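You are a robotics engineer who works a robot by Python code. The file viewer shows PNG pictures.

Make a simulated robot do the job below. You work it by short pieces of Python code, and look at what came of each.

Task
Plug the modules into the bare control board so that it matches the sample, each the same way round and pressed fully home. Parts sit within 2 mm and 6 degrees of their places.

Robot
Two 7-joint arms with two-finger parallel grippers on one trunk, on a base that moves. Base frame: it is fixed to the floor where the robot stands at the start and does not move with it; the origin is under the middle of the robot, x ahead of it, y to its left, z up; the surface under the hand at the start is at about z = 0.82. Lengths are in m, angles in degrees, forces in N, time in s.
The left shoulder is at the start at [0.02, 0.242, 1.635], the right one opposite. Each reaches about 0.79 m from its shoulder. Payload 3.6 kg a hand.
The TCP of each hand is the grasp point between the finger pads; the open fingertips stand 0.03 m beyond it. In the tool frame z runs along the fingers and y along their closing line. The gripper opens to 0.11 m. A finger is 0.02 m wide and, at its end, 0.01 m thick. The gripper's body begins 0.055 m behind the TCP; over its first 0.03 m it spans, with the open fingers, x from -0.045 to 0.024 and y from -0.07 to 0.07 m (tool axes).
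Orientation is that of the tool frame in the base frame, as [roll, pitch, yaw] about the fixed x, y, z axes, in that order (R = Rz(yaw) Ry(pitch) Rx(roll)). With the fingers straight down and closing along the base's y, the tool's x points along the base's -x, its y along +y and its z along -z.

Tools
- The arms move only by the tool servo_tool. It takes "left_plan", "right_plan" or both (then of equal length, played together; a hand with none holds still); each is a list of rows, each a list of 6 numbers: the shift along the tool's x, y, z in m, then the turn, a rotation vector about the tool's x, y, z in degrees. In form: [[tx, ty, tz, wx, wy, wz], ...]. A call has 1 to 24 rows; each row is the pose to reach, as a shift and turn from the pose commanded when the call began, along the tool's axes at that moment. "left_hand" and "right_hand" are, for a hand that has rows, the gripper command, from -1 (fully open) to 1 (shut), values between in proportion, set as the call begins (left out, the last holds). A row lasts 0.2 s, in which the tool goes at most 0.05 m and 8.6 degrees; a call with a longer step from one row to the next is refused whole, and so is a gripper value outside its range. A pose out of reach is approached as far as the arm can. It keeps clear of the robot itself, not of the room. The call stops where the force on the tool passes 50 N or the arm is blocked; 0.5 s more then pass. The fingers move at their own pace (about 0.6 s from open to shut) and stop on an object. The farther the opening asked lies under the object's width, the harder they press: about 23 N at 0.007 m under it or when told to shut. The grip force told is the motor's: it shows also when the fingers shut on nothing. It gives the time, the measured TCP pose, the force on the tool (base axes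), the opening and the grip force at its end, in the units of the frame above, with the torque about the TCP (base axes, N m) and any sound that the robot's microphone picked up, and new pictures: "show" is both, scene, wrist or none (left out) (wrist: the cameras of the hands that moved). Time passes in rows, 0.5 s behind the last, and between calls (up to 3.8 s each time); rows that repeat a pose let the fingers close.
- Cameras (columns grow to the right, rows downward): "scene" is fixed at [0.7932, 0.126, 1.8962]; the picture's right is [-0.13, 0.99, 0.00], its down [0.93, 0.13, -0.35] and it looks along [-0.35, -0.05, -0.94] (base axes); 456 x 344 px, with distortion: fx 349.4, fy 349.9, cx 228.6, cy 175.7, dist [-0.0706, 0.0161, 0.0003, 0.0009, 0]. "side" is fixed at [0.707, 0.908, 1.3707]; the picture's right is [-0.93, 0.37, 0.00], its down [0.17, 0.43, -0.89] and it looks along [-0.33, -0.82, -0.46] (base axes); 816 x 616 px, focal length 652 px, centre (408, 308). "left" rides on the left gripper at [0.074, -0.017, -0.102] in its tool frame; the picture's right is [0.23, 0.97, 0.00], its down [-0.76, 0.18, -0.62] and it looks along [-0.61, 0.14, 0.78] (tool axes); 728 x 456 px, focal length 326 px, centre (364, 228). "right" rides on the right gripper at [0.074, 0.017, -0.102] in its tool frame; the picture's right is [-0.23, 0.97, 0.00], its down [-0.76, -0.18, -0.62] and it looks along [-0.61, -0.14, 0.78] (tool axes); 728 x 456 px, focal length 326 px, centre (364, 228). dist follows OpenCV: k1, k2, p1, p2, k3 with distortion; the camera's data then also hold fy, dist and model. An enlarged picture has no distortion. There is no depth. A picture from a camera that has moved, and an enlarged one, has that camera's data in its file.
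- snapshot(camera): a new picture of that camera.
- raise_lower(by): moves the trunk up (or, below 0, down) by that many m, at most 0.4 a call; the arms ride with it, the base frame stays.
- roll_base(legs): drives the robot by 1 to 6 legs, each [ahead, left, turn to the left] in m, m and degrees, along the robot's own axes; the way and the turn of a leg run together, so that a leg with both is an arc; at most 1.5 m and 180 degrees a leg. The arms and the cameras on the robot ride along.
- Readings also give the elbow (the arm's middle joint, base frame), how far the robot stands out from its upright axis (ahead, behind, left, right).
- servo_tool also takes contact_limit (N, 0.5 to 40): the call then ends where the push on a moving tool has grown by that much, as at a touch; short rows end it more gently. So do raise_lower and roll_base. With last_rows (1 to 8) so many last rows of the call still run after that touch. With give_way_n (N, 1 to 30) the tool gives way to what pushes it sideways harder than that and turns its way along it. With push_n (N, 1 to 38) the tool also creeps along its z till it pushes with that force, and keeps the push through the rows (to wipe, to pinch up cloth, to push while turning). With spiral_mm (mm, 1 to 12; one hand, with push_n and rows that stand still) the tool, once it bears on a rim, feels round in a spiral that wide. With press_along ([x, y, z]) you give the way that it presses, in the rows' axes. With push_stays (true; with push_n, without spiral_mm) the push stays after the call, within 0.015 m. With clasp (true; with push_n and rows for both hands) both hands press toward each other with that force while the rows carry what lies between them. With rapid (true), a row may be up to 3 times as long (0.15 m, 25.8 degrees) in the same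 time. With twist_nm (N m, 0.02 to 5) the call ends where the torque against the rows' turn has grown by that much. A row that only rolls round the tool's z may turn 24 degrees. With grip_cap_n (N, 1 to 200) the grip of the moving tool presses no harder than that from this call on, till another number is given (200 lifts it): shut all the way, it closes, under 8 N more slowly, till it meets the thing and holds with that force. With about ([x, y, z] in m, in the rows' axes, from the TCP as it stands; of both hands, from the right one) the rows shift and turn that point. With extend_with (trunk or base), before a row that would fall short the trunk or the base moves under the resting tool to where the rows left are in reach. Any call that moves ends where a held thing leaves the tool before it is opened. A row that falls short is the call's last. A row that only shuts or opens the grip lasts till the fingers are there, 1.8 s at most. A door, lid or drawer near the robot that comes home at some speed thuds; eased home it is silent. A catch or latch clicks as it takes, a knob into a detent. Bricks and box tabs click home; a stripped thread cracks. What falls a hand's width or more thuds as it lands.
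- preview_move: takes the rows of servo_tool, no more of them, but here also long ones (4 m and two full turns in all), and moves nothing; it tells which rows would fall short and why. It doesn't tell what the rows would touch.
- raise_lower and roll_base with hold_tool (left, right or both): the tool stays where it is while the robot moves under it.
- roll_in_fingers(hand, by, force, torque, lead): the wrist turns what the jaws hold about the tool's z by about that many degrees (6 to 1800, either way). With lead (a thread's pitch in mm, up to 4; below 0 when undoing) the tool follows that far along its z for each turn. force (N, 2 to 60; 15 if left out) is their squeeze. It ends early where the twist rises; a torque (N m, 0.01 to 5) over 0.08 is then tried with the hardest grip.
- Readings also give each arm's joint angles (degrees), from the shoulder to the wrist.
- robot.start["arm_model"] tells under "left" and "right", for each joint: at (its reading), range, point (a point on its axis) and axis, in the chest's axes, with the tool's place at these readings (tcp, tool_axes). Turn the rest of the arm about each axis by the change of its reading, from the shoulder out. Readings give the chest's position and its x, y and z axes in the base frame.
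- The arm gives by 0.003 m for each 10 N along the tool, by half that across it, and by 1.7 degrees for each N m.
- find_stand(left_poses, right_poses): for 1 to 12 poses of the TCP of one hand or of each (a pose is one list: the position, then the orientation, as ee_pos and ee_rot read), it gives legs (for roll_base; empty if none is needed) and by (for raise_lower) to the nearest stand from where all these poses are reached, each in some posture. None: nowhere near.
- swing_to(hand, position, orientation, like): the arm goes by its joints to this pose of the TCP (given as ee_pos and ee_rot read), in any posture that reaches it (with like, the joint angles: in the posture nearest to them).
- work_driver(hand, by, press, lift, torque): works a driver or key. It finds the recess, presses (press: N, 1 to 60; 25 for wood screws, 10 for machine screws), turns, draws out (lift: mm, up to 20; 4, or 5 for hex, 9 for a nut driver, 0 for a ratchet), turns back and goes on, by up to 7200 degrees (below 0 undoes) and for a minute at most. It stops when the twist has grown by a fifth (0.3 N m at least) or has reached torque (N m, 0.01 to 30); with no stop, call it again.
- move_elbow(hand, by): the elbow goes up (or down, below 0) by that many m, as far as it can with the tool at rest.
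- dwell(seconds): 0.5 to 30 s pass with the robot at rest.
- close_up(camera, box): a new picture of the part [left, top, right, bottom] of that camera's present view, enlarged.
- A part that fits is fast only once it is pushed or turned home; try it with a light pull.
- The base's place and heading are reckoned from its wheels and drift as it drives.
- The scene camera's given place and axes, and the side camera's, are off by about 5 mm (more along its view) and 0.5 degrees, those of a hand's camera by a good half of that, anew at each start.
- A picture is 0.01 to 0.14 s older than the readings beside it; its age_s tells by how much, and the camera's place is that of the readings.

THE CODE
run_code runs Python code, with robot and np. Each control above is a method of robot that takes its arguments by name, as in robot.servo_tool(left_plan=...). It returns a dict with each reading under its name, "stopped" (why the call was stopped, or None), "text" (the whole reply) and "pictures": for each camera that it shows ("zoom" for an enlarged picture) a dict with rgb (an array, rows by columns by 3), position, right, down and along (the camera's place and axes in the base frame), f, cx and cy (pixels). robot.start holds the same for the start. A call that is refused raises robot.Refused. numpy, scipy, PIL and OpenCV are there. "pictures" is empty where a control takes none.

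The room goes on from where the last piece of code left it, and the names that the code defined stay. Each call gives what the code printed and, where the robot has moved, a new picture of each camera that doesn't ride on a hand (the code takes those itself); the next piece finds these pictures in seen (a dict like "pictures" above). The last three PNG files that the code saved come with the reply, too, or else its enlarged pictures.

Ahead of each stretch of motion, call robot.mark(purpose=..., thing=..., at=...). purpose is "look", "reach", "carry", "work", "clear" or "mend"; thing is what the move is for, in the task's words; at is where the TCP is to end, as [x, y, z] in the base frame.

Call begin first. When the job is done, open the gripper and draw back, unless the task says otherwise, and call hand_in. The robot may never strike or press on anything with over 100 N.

Request:
begin()

```text
The code runs in /workdir/runs/start0.
time_s: 0.0
left_ee_pos: [0.3712, 0.1777, 1.1647]
left_ee_rot: [180.0, 0.0, 180.0]
left_contact_force: [-0.3, 0.1, 0.3]
left_torque: [0.0, -0.03, -0.01]
left_gripper_width: 0.1099
left_finger_force: 0.1
left_joint angles: [6.9, -3.9, -7.9, 93.2, 41.2, -125.4, 51.9]
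left_elbow: [0.0868, 0.2171, 1.3298]
right_ee_pos: [0.3827, -0.1552, 1.1161]
right_ee_rot: [180.0, 0.0, 180.0]
right_contact_force: [-0.6, -0.6, -0.7]
right_torque: [0.01, 0.01, 0.01]
right_gripper_width: 0.1101
right_finger_force: 0.0
right_joint angles: [9.7, -3.2, -12.4, 80.5, 34.8, -110.4, 48.5]
right_elbow: [0.1029, -0.2168, 1.3313]
trunk travel left (down, up): [-0.749, 0.015]
robot x, y, heading: [0.0003, -0.0009, 0.0]
stands out: [0.441, 0.275, 0.299, 0.298]
chest position: [0.0006, -0.0008, 1.6338]
chest axes: [[1.0, 0.0, 0.0001], [0.0, 1.0, 0.0], [-0.0001, 0.0, 1.0]]
at 0 s; pictures: scene, side
```

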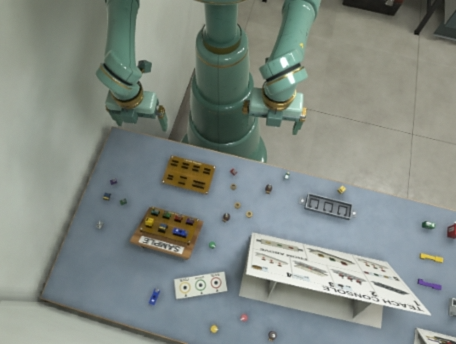

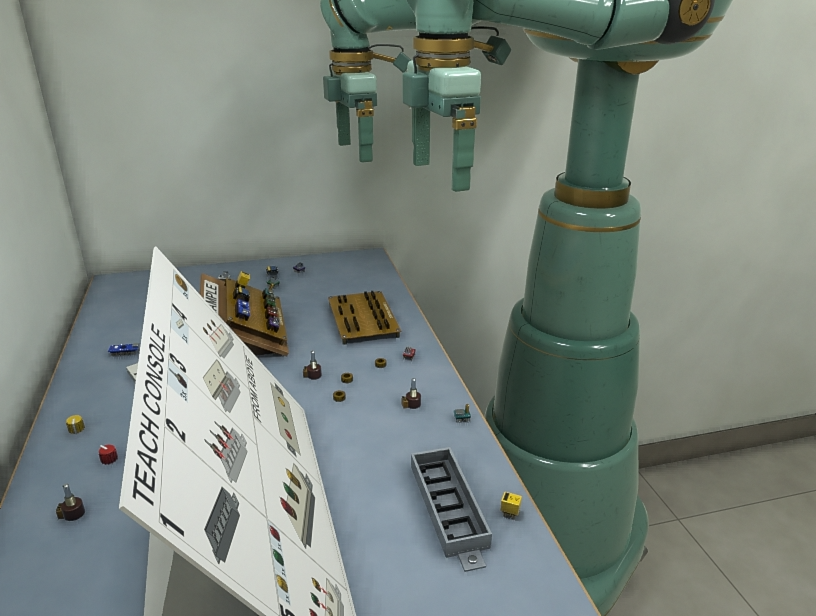

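```python
from PIL import Image
import json
def save(p,name,scale=1):
    im=Image.fromarray(np.asarray(p['rgb']).astype(np.uint8))
    if scale!=1: im=im.resize((int(im.width*scale),int(im.height*scale)),Image.LANCZOS)
    im.save(name)
def cd(p): return {k:v for k,v in p.items() if k!='rgb'}
print(robot.start.keys())
for k,p in robot.start['pictures'].items(): print(k,cd(p))
a=robot.close_up(camera='scene',box=[120,190,220,265]); z1=a['pictures']['zoom']; save(z1,'a.png'); print(cd(z1),z1['rgb'].shape)
a=robot.close_up(camera='scene',box=[150,140,250,215]); z2=a['pictures']['zoom']; save(z2,'b.png')
a=robot.snapshot(camera='right'); r0=a['pictures']['right']; save(r0,'c.png',1.5);print(cd(r0))
```

```text
dict_keys(['stopped', 'text', 'time_s', 'left_ee_pos', 'left_ee_rot', 'left_contact_force', 'left_torque', 'left_gripper_width', 'left_finger_force', 'left_joint angles', 'left_elbow', 'right_ee_pos', 'right_ee_rot', 'right_contact_force', 'right_torque', 'right_gripper_width', 'right_finger_force', 'right_joint angles', 'right_elbow', 'trunk travel left (down, up)', 'robot x, y, heading', 'stands out', 'chest position', 'chest axes', 'pictures', 'arm_model'])
scene {'position': array([0.7932, 0.126 , 1.8962]), 'right': array([-0.1348,  0.9909,  0.    ]), 'down': array([ 0.9279,  0.1263, -0.3507]), 'along': array([-0.3475, -0.0473, -0.9365]), 'f': 349.4, 'cx': 228.6, 'cy': 175.7, 'fy': 349.9, 'dist': array([-0.0706,  0.0161,  0.0003,  0.0009,  0.    ]), 'model': 'radial', 'age_s': 0.093}
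right {'position': array([ 0.3085, -0.1373,  1.22  ]), 'right': array([ 2.259e-01,  9.741e-01, -3.000e-04]), 'down': array([ 0.7629, -0.1767,  0.6219]), 'along': array([ 0.6058, -0.1407, -0.7831]), 'f': 325.7, 'cx': 364.0, 'cy': 228.0, 'age_s': 0.035}
left {'position': array([0.2979, 0.1587, 1.2662]), 'right': array([-2.274e-01,  9.738e-01, -7.000e-04]), 'down': array([0.7619, 0.1784, 0.6225]), 'along': array([ 0.6063,  0.141 , -0.7826]), 'f': 325.7, 'cx': 364.0, 'cy': 228.0, 'age_s': 0.032}
side {'position': array([0.707 , 0.908 , 1.3707]), 'right': array([-0.9278,  0.3732,  0.    ]), 'down': array([ 0.1729,  0.4298, -0.8862]), 'along': array([-0.3307, -0.8222, -0.4633]), 'f': 651.8, 'cx': 408.0, 'cy': 308.0, 'age_s': 0.092}
{'position': array([0.7932, 0.126 , 1.8962]), 'right': array([-0.1348,  0.9909,  0.    ]), 'down': array([ 0.9279,  0.1263, -0.3507]), 'along': array([-0.3475, -0.0473, -0.9365]), 'f': 1573.0, 'cx': 494.7, 'cy': -61.8, 'age_s': 0.093} (347, 456, 3)
{'position': array([ 0.3085, -0.1373,  1.22  ]), 'right': array([ 2.259e-01,  9.741e-01, -3.000e-04]), 'down': array([ 0.7629, -0.1767,  0.6219]), 'along': array([ 0.6058, -0.1407, -0.7831]), 'f': 325.7, 'cx': 364.0, 'cy': 228.0, 'age_s': 0.035}
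at 0 s; pictures: a.png, b.png, c.png
```

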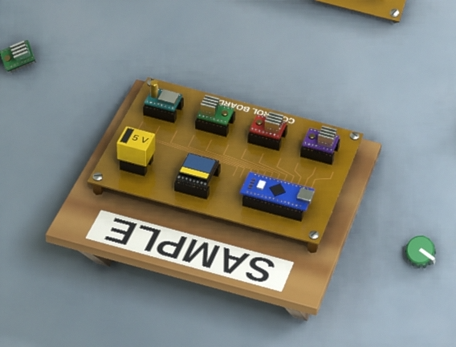

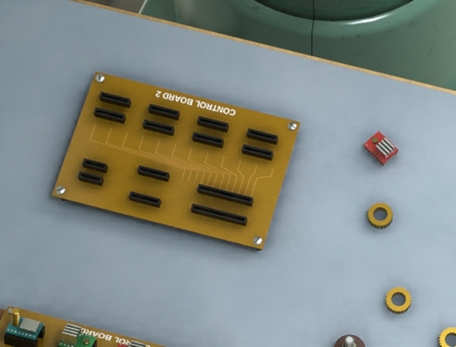

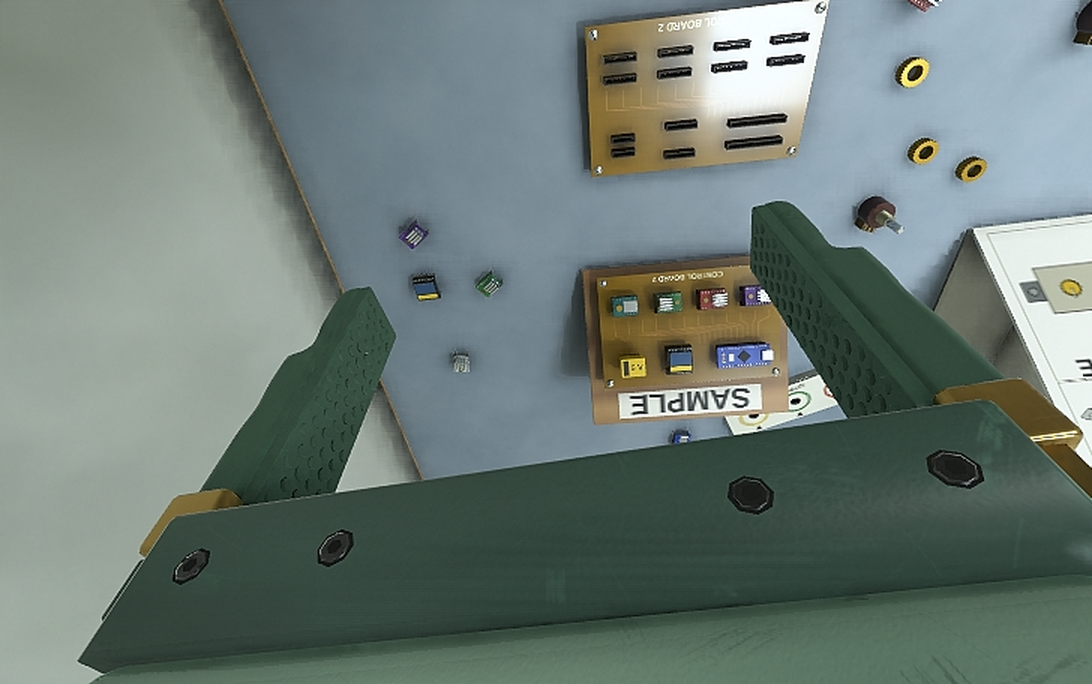

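```python
def cu(cam,box,name=None,scale=1):
    p=robot.close_up(camera=cam,box=[int(b) for b in box])['pictures']['zoom']
    if name: save(p,name,scale)
    return p
S1=cu('right',[395,180,520,258],'a.png',1.6)
B1=cu('right',[380,0,570,120],'b.png',1.6)
M1=cu('right',[240,140,400,260],'c.png',1.6)
print(S1['rgb'].shape)
```

```text
(456, 728, 3)
at 0 s; pictures: a.png, b.png, c.png
```

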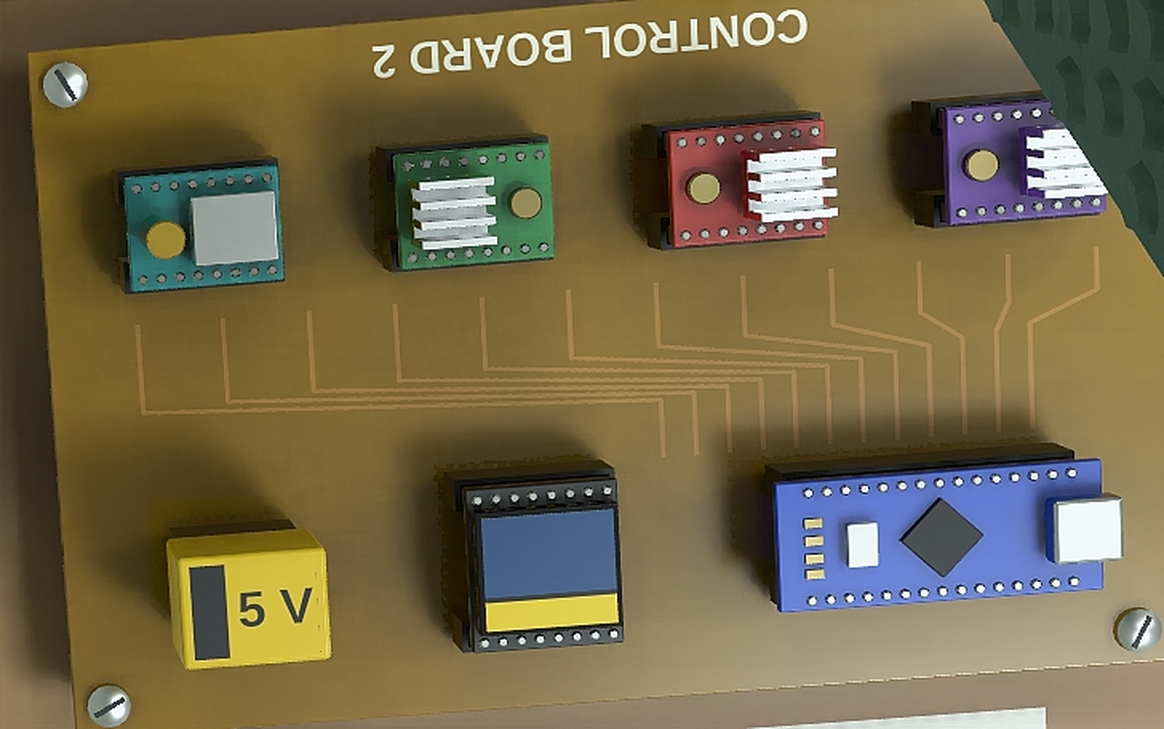

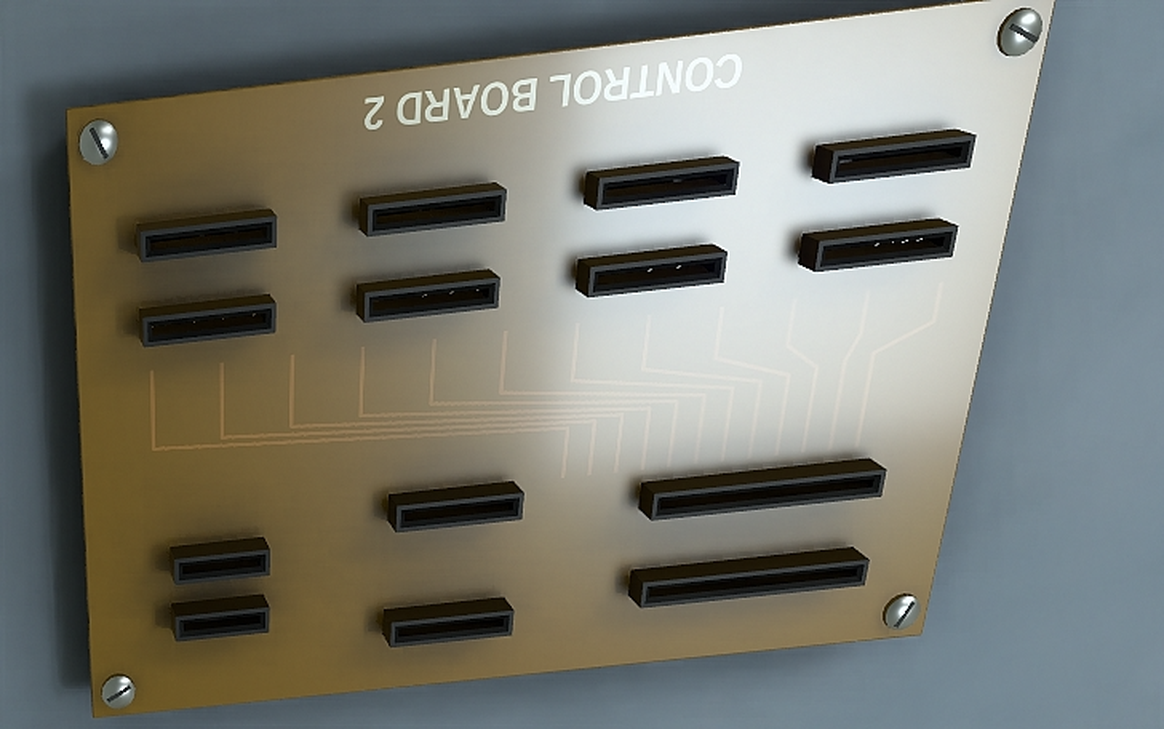

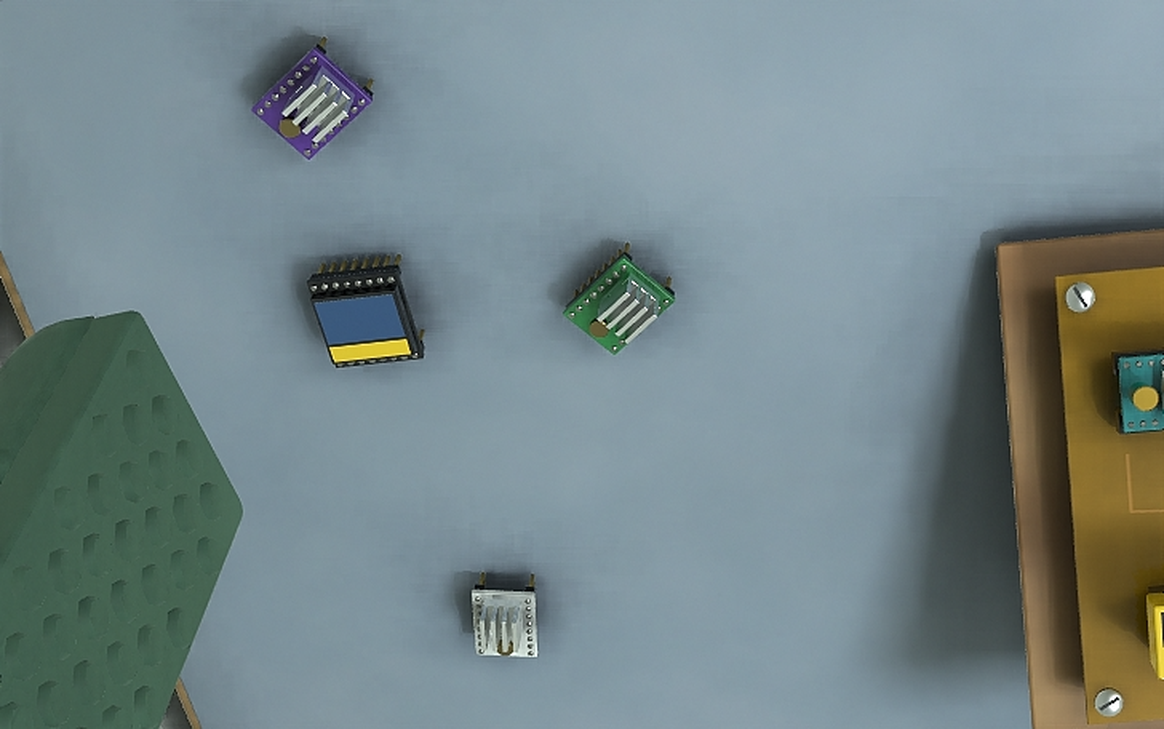

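```python
l0=robot.snapshot(camera='left')['pictures']['left']; save(l0,'a.png',1.5)
sc0=robot.snapshot(camera='scene')['pictures']['scene']; save(sc0,'b.png',3)
sd0=robot.snapshot(camera='side')['pictures']['side']; save(sd0,'c.png',1.5)
```

```text
at 0 s; pictures: a.png, b.png, c.png
```

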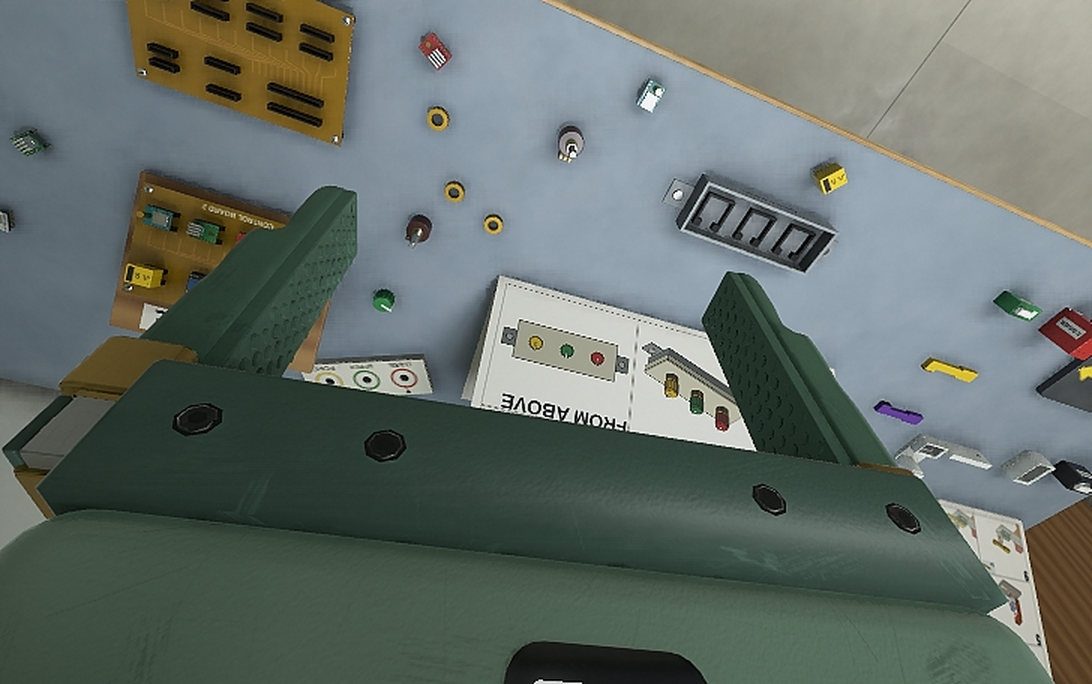

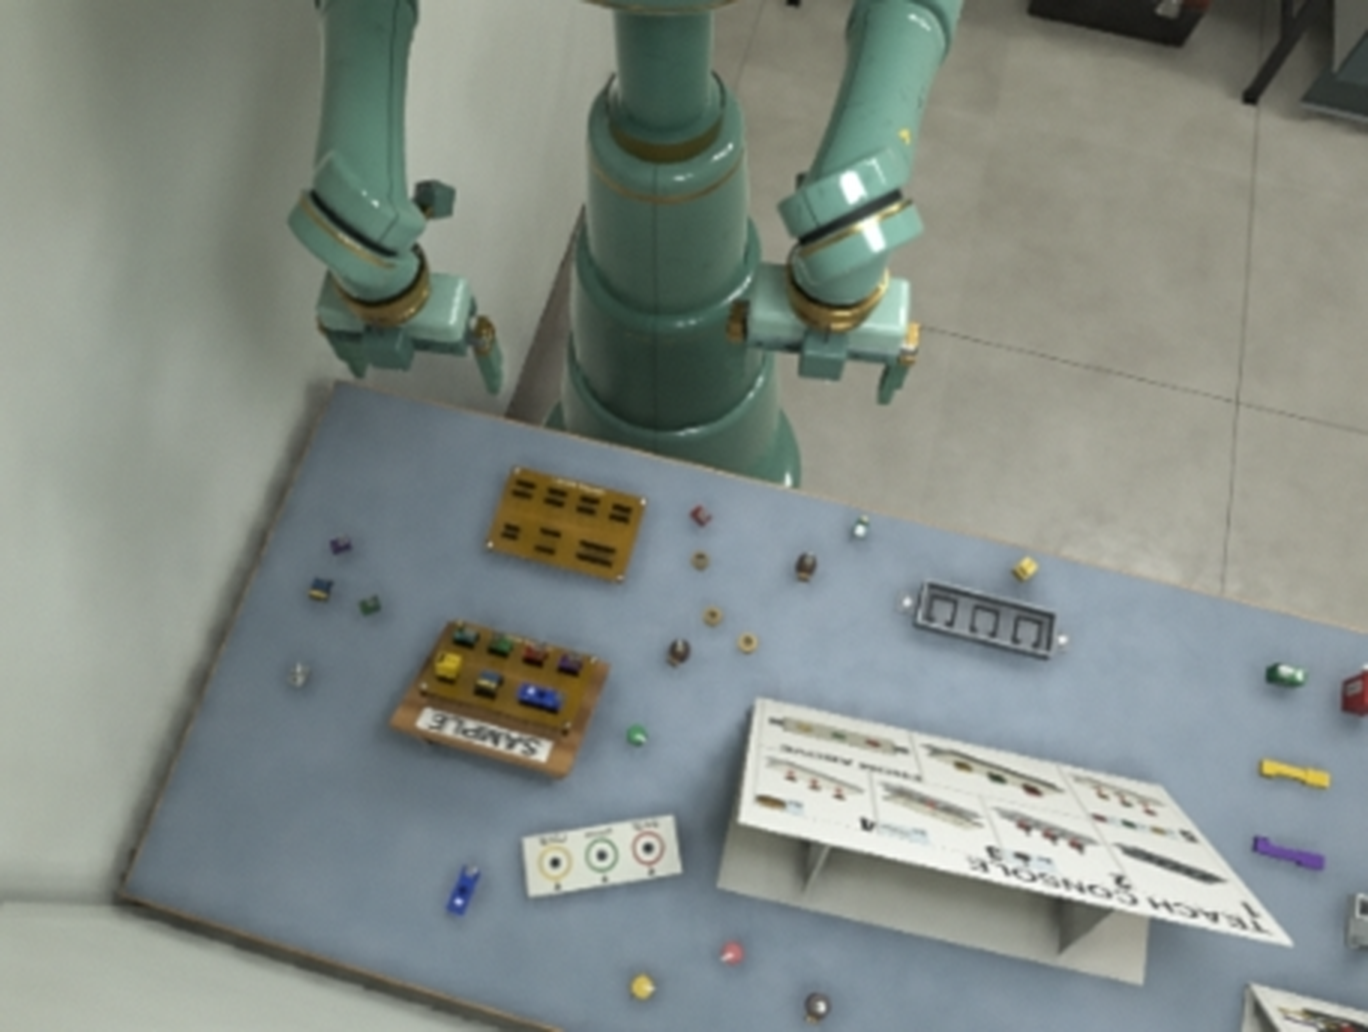

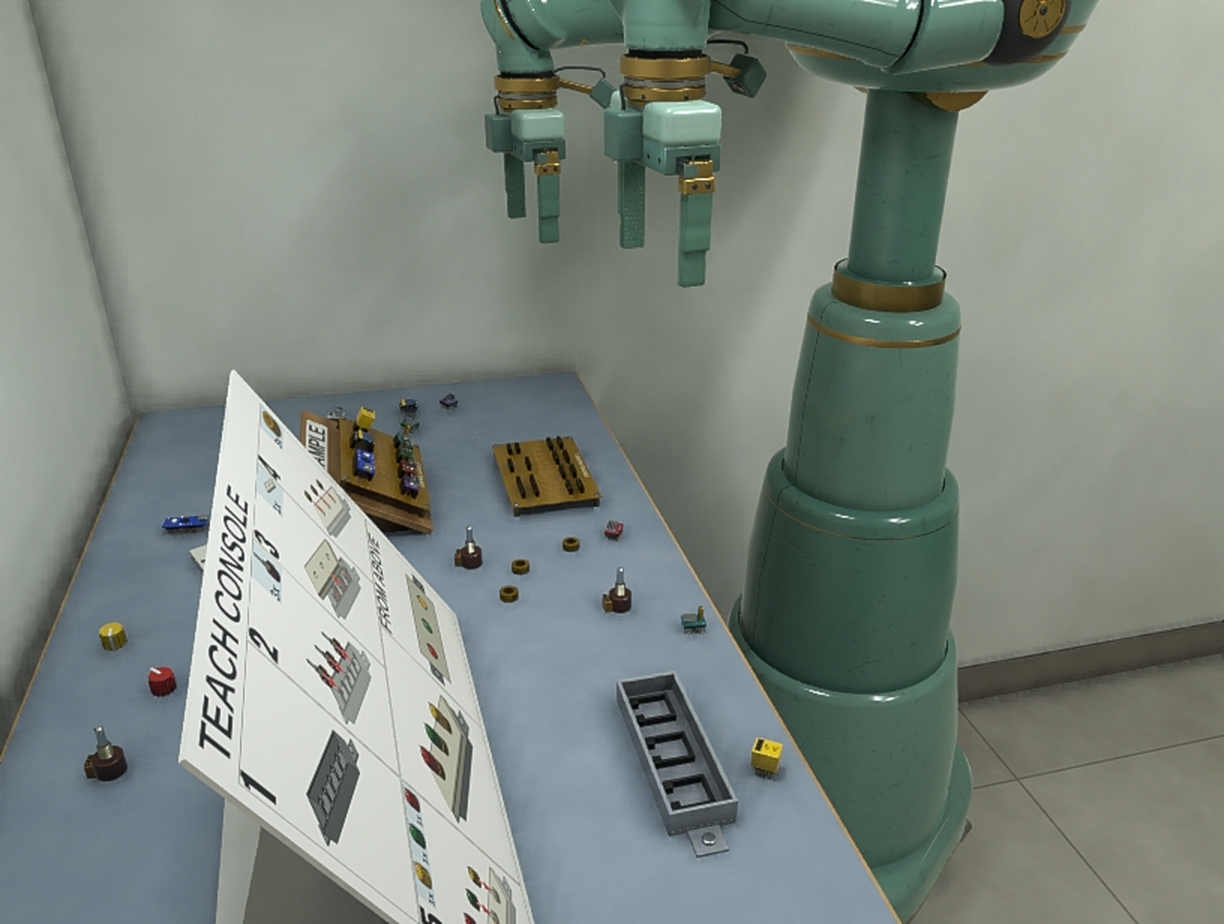

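```python
def boxat(cam,u,v,w):
    W,H={'scene':(456,344),'side':(816,616),'left':(728,456),'right':(728,456)}[cam]
    h=w*H/W
    l=min(max(u-w/2,0),W-w); t=min(max(v-h/2,0),H-h)
    return [round(l),round(t),round(l+w),round(t+h)]
def montage(ps,name,cols=2,size=(728,456)):
    rows=(len(ps)+cols-1)//cols
    im=Image.new('RGB',(size[0]*cols,size[1]*rows))
    for i,p in enumerate(ps):
        a=p['rgb'] if isinstance(p,dict) else p
        im.paste(Image.fromarray(np.asarray(a).astype(np.uint8)),((i%cols)*size[0],(i//cols)*size[1]))
    im.save(name)
Lr=cu('left',boxat('left',290,34,120)); Lt=cu('left',boxat('left',433,63,120)); Ly=cu('left',boxat('left',553,118,120)); Rb=cu('right',boxat('right',454,290,120))
montage([Lr,Lt,Ly,Rb],'a.png')
Dr=cu('side',boxat('side',409,353,136)); Dt=cu('side',boxat('side',462,413,136)); Dy=cu('side',boxat('side',511,504,136)); Db=cu('side',boxat('side',123,349,136))
montage([Dr,Dt,Dy,Db],'b.png',size=(816,616))
Ds=cu('side',boxat('side',250,305,136)); DB=cu('side',boxat('side',365,315,136))
montage([Ds,DB],'c.png',size=(816,616))
```

```text
at 0 s; pictures: a.png, b.png, c.png
```

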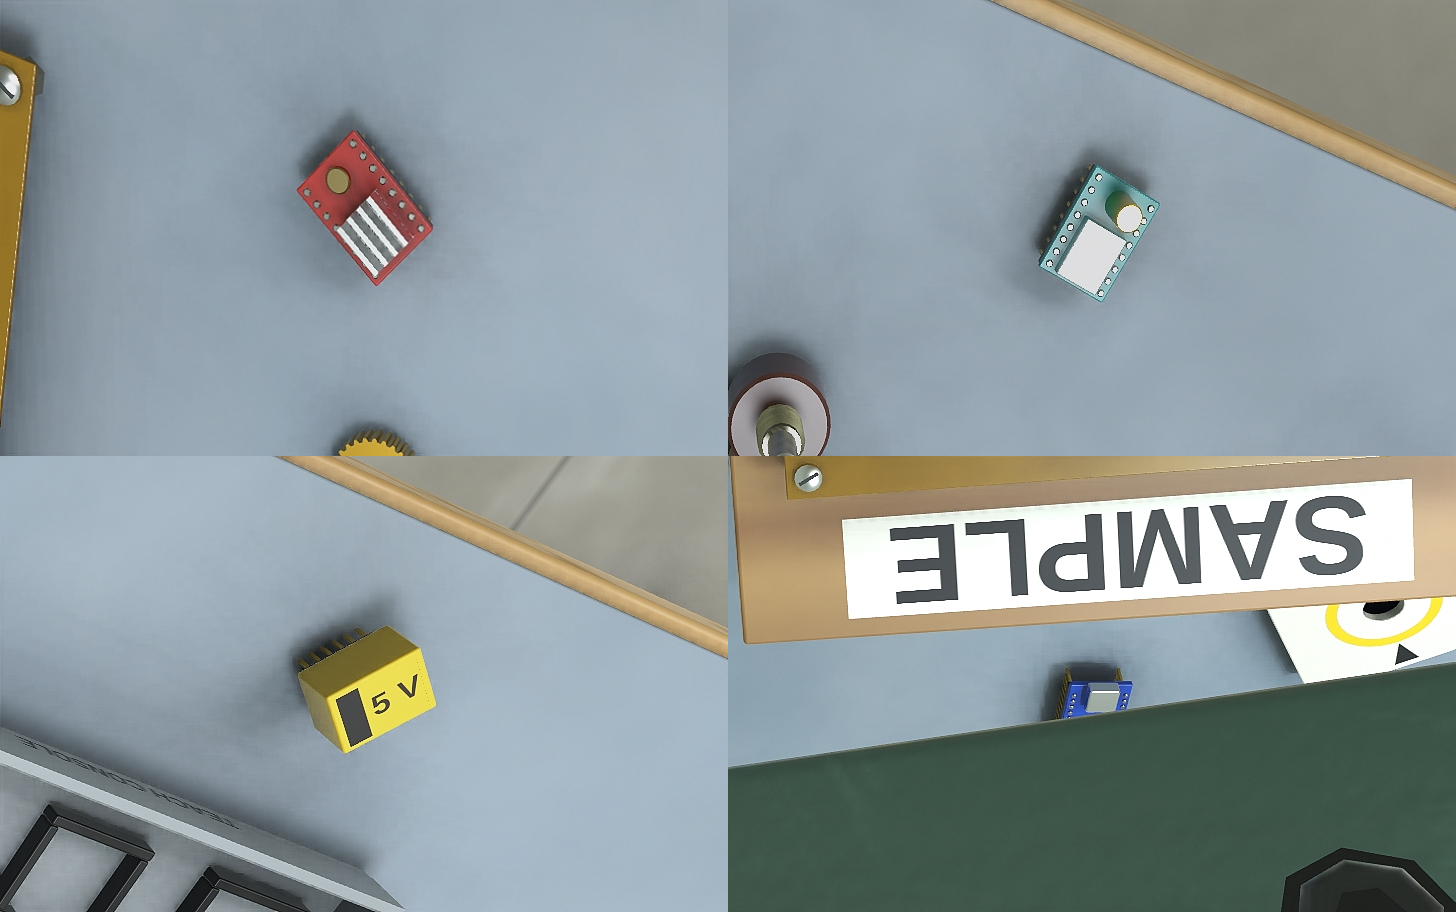

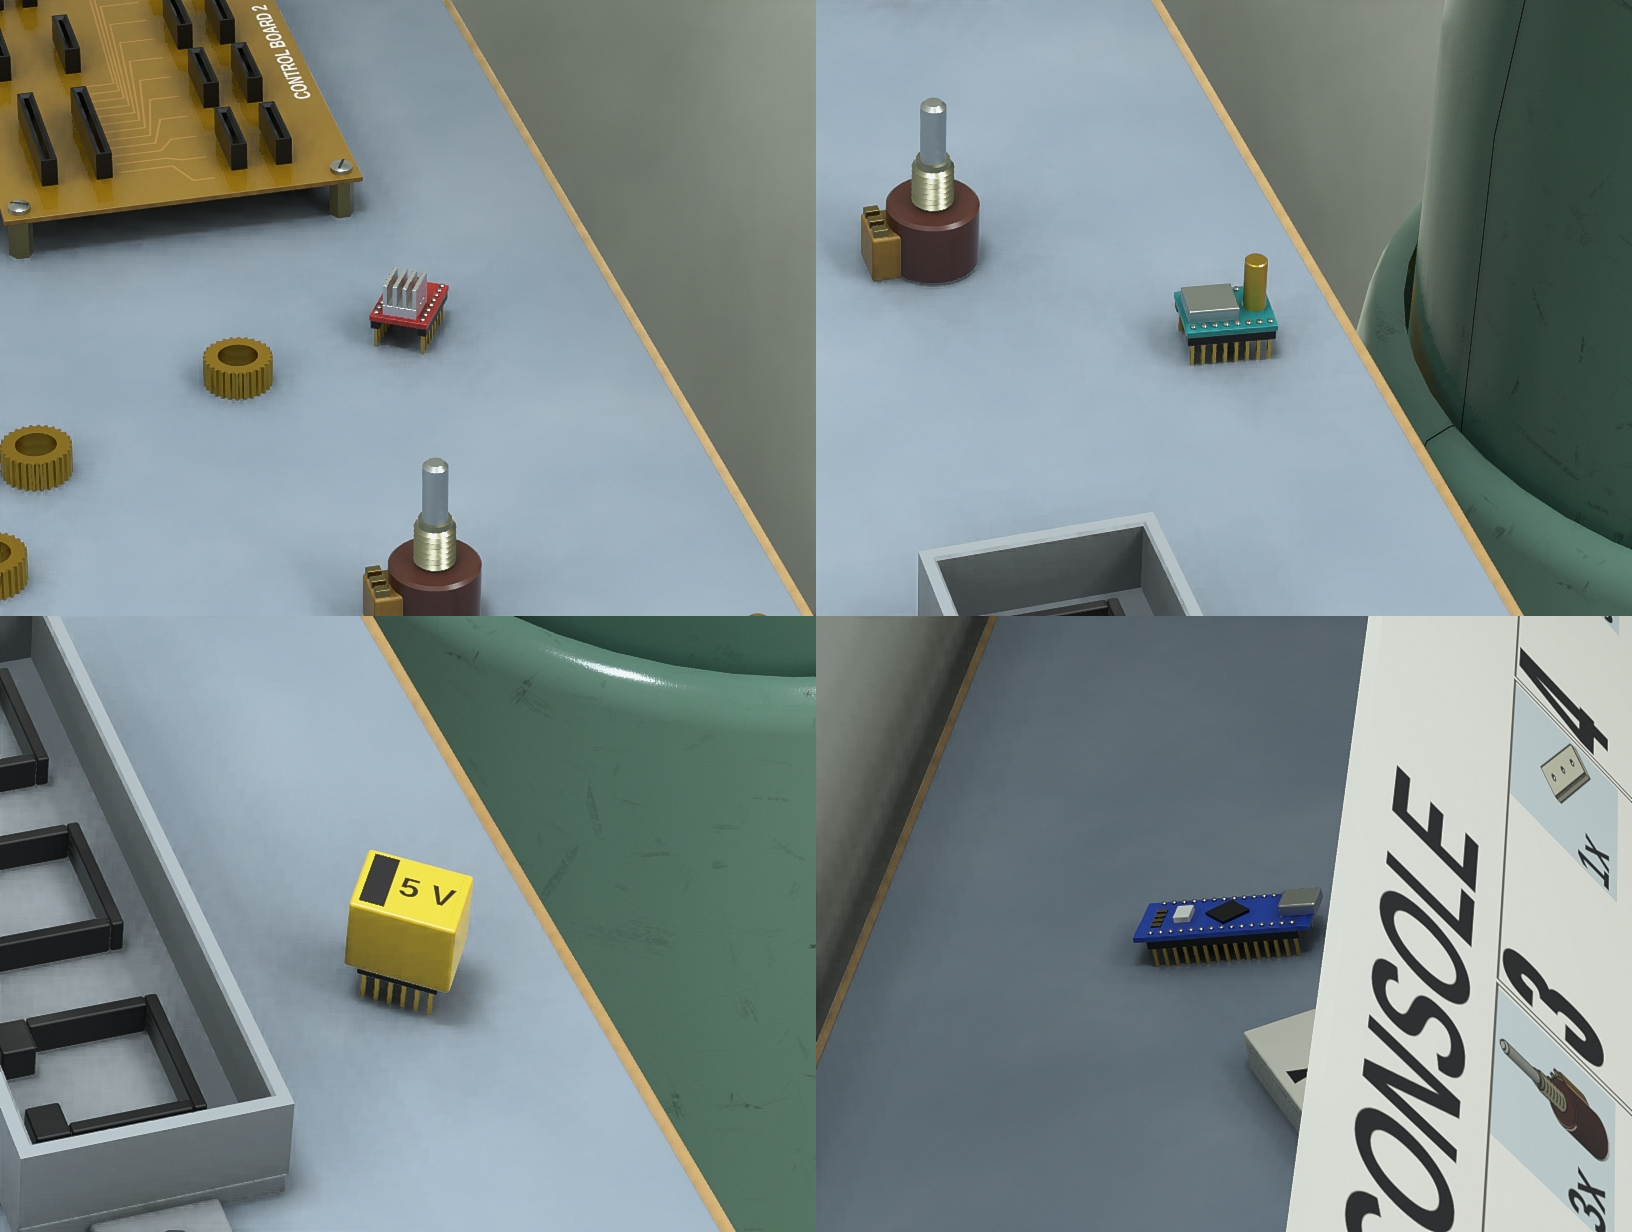

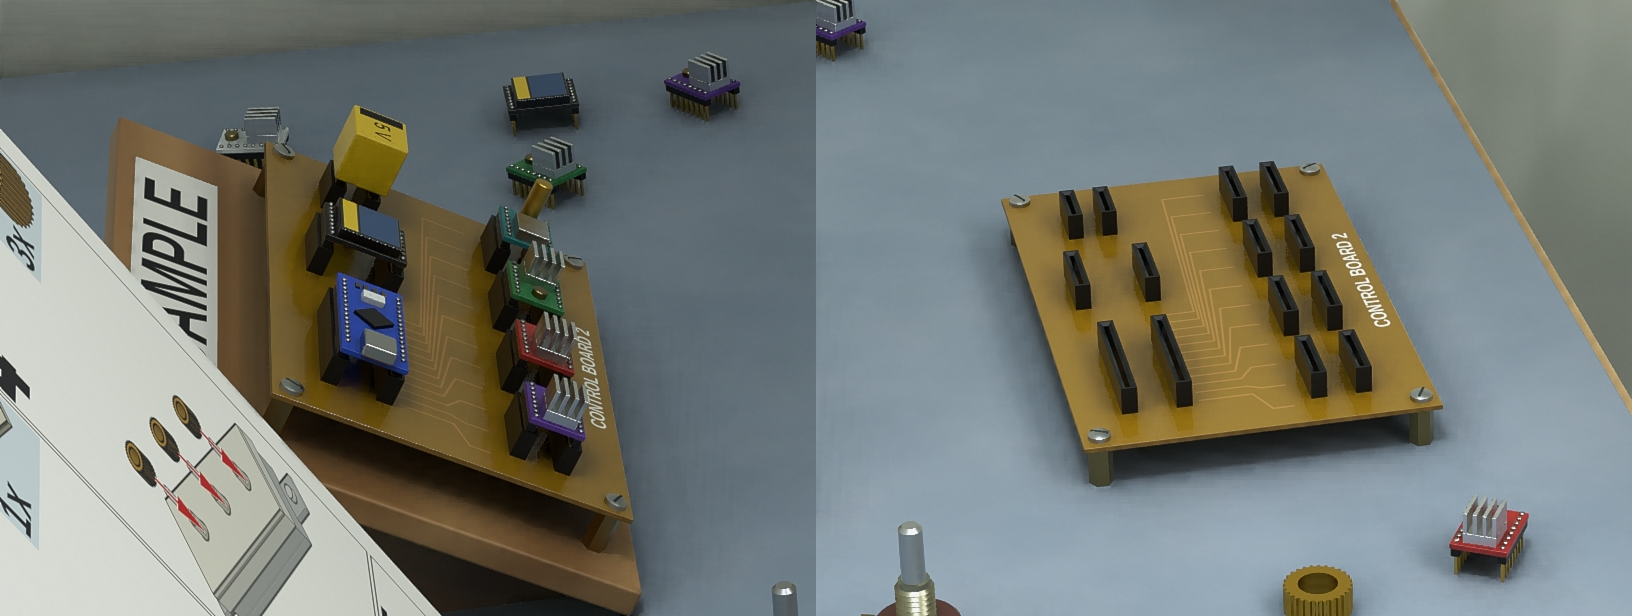

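```python
import cv2
from scipy.spatial.transform import Rotation as Rot
from scipy.optimize import least_squares
np.set_printoptions(precision=4,suppress=True,linewidth=160)
am=robot.start['arm_model']
print(am)
def camR(p):
    M=np.array([p['right'],p['down'],p['along']],float).T
    U,_,Vt=np.linalg.svd(M); return U@Vt
def ray(p,u,v):
    x=(u-p['cx'])/p['f']; y=(v-p['cy'])/p.get('fy',p['f'])
    if 'dist' in p:
        K=np.array([[p['f'],0,p['cx']],[0,p['fy'],p['cy']],[0,0,1]])
        x,y=cv2.undistortPoints(np.array([[[u,v]]],float),K,np.array(p['dist']))[0,0]
    d=camR(p)@np.array([x,y,1.]); return np.array(p['position'],float),d/np.linalg.norm(d)
def onz(p,u,v,z):
    o,d=ray(p,u,v); return o+d*(z-o[2])/d[2]
def proj(p,X):
    X=np.atleast_2d(X); c=(X-np.array(p['position']))@camR(p)
    return np.stack([p['cx']+p['f']*c[:,0]/c[:,2],p['cy']+p.get('fy',p['f'])*c[:,1]/c[:,2]],1)
def tri(obs):
    A=np.zeros((3,3));b=np.zeros(3);rs=[ray(*o) for o in obs]
    for o,d in rs:
        P=np.eye(3)-np.outer(d,d);A+=P;b+=P@o
    X=np.linalg.solve(A,b)
    return X,[round(1000*np.linalg.norm(np.cross(X-o,d)),1) for o,d in rs]
k=1.6
for nm,a,b,c in [('near-right',(98,142),(1311-816,169),(100,77)),('near-left',(1019,31),(1421-816,395),(293,126)),('far-right',(117,691),(1019-816,201),(61,190)),('far-left',(901,611),(1099-816,435),(258,240))]:
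    print(nm,tri([(B1,a[0]/k,a[1]/k),(DB,*b),(z2,*c)]))
print('red',tri([(Lr,376,286),(Dr,370,318)]),tri([(Lr,433,228),(Dr,429,325)]))
print('teal',tri([(Lt,1101-728,302),(Dt,1184-816,334)]),tri([(Lt,1160-728,204),(Dt,1277-816,326)]))
print('yel',tri([(Ly,345,752-456),(Dy,370,851-616)]),tri([(Ly,437,704-456),(Dy,473,877-616)]))
for nm,uv in dict(purple=(341,545),disp=(321,589),green=(370,605),white=(299,674),blue=(464,890),red=(701,516),teal=(861,527),yel=(1024,568),tc1=(335,381),tc2=(122,893),sign1=(757,700),sign2=(1160,785)).items():
    print(nm,onz(sc0,uv[0]/3,uv[1]/3,0.83))
```

```text
{'left': {'at': [6.95, -3.93, -7.9, 93.19, 41.16, -125.43, 51.9], 'range': [[-66.0, 170.0], [-23.0, 147.0], [-147.0, 147.0], [2.0, 144.0], [-164.0, 164.0], [-164.0, 164.0], [-172.0, 172.0]], 'point': [[0.0195, 0.1737, 0.0003], [0.0195, 0.2417, 0.0003], [0.0309, 0.2353, -0.0924], [0.0859, 0.2163, -0.3049], [0.1808, 0.2018, -0.3166], [0.3715, 0.1758, -0.2805], [0.3715, 0.1758, -0.3355]], 'axis': [[0.0, -1.0, 0.0], [0.9926, 0.0, 0.1213], [-0.121, 0.0685, 0.9903], [-0.1447, -0.9882, 0.0507], [-0.9738, 0.1331, -0.1844], [-0.6814, -0.5343, 0.5003], [0.0001, 0.0, 1.0]], 'slides': [False, False, False, False, False, False, False], 'tcp': [0.3715, 0.1758, -0.4705], 'tool_axes': [[-1.0, 0.0001, 0.0001], [0.0001, 1.0, 0.0], [-0.0001, 0.0, -1.0]]}, 'right': {'at': [9.67, -3.15, -12.44, 80.51, 34.8, -110.42, 48.54], 'range': [[-66.0, 170.0], [-23.0, 147.0], [-147.0, 147.0], [2.0, 144.0], [-164.0, 164.0], [-164.0, 164.0], [-172.0, 172.0]], 'point': [[0.0195, -0.1737, 0.0003], [0.0195, -0.2417, 0.0003], [0.0353, -0.2366, -0.0919], [0.1, -0.2183, -0.3017], [0.1901, -0.1973, -0.3298], [0.381, -0.154, -0.3276], [0.381, -0.154, -0.3826]], 'axis': [[0.0, -1.0, 0.0], [-0.9857, 0.0, -0.1683], [0.168, 0.055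, -0.9842], [0.2214, -0.975, -0.0167], [0.9751, 0.2213, 0.0114], [0.6489, -0.5734, -0.5002], [-0.0001, 0.0, -1.0]], 'slides': [False, False, False, False, False, False, False], 'tcp': [0.381, -0.154, -0.5176], 'tool_axes': [[-1.0, 0.0, 0.0001], [0.0, 1.0, 0.0], [-0.0001, 0.0, -1.0]]}}
near-right (array([ 0.3553, -0.1191,  0.8379]), [np.float64(3.0), np.float64(4.2), np.float64(4.9)])
near-left (array([0.3742, 0.0259, 0.8384]), [np.float64(2.9), np.float64(3.6), np.float64(5.1)])
far-right (array([ 0.4451, -0.1303,  0.8386]), [np.float64(2.5), np.float64(3.9), np.float64(4.3)])
far-left (array([0.4633, 0.0144, 0.8391]), [np.float64(3.0), np.float64(3.5), np.float64(4.7)])
red (array([0.388 , 0.0918, 0.8297]), [np.float64(0.3), np.float64(0.3)]) (array([0.3754, 0.1016, 0.8303]), [np.float64(0.3), np.float64(0.3)])
teal (array([0.3797, 0.2677, 0.8286]), [np.float64(0.4), np.float64(0.4)]) (array([0.3592, 0.2729, 0.8287]), [np.float64(0.0), np.float64(0.0)])
yel (array([0.4019, 0.4353, 0.8493]), [np.float64(1.7), np.float64(1.7)]) (array([0.3877, 0.4486, 0.8494]), [np.float64(1.8), np.float64(1.8)])
purple [ 0.4687 -0.2969  0.83  ]
disp [ 0.5204 -0.3061  0.83  ]
green [ 0.5305 -0.2491  0.83  ]
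white [ 0.6139 -0.3059  0.83  ]
blue [ 0.7991 -0.0908  0.83  ]
red [0.3825 0.0868 0.83  ]
teal [0.3717 0.261  0.83  ]
yel [0.395  0.4395 0.83  ]
tc1 [ 0.2736 -0.3548  0.83  ]
tc2 [ 0.8534 -0.427   0.83  ]
sign1 [0.575  0.1699 0.83  ]
sign2 [0.6083 0.5842 0.83  ]
at 0 s; pictures: none, as the robot has not moved
```

```python
import time
SZ={'scene':(456,344),'side':(816,616),'left':(728,456),'right':(728,456)}
BASE={'scene':sc0,'side':sd0,'left':l0,'right':r0}
for bx in ([380,0,501,76],[380,0,500,75],[400,50,522,126],[400,50,582,164]):
    t=time.time();p=cu('right',bx); s=p['f']/r0['f']; print(bx,p['f'],p['cx'],p['cy'],p['rgb'].shape,s,364-p['cx']/s,228-p['cy']/s,time.time()-t)
Ba=cu('right',[385,5,506,81]);Bb=cu('right',[440,0,561,76]);Bc=cu('right',[385,50,506,126]);Bd=cu('right',[440,45,561,121])
save(Ba,'a.png',2);save(Bd,'b.png',2);save(DB,'c.png',2)
```

```text
[380, 0, 501, 76] 1954.2 -95.0 1368.0 (456, 728, 3) 6.0 379.8333333333333 0.0 0.3673100471496582
[380, 0, 500, 75] 1975.9 -97.1 1383.2 (456, 728, 3) 6.066625729198649 380.0056025102485 -0.0015385393997746633 0.29767608642578125
[400, 50, 522, 126] 1943.6 -214.8 1063.4 (456, 728, 3) 5.967454712926005 399.9952459353776 49.80007203128213 0.28826427459716797
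[400, 50, 582, 164] 1302.8 -144.0 712.0 (456, 728, 3) 4.0 400.0 50.0 0.29110240936279297
at 0 s; pictures: a.png, b.png, c.png
```

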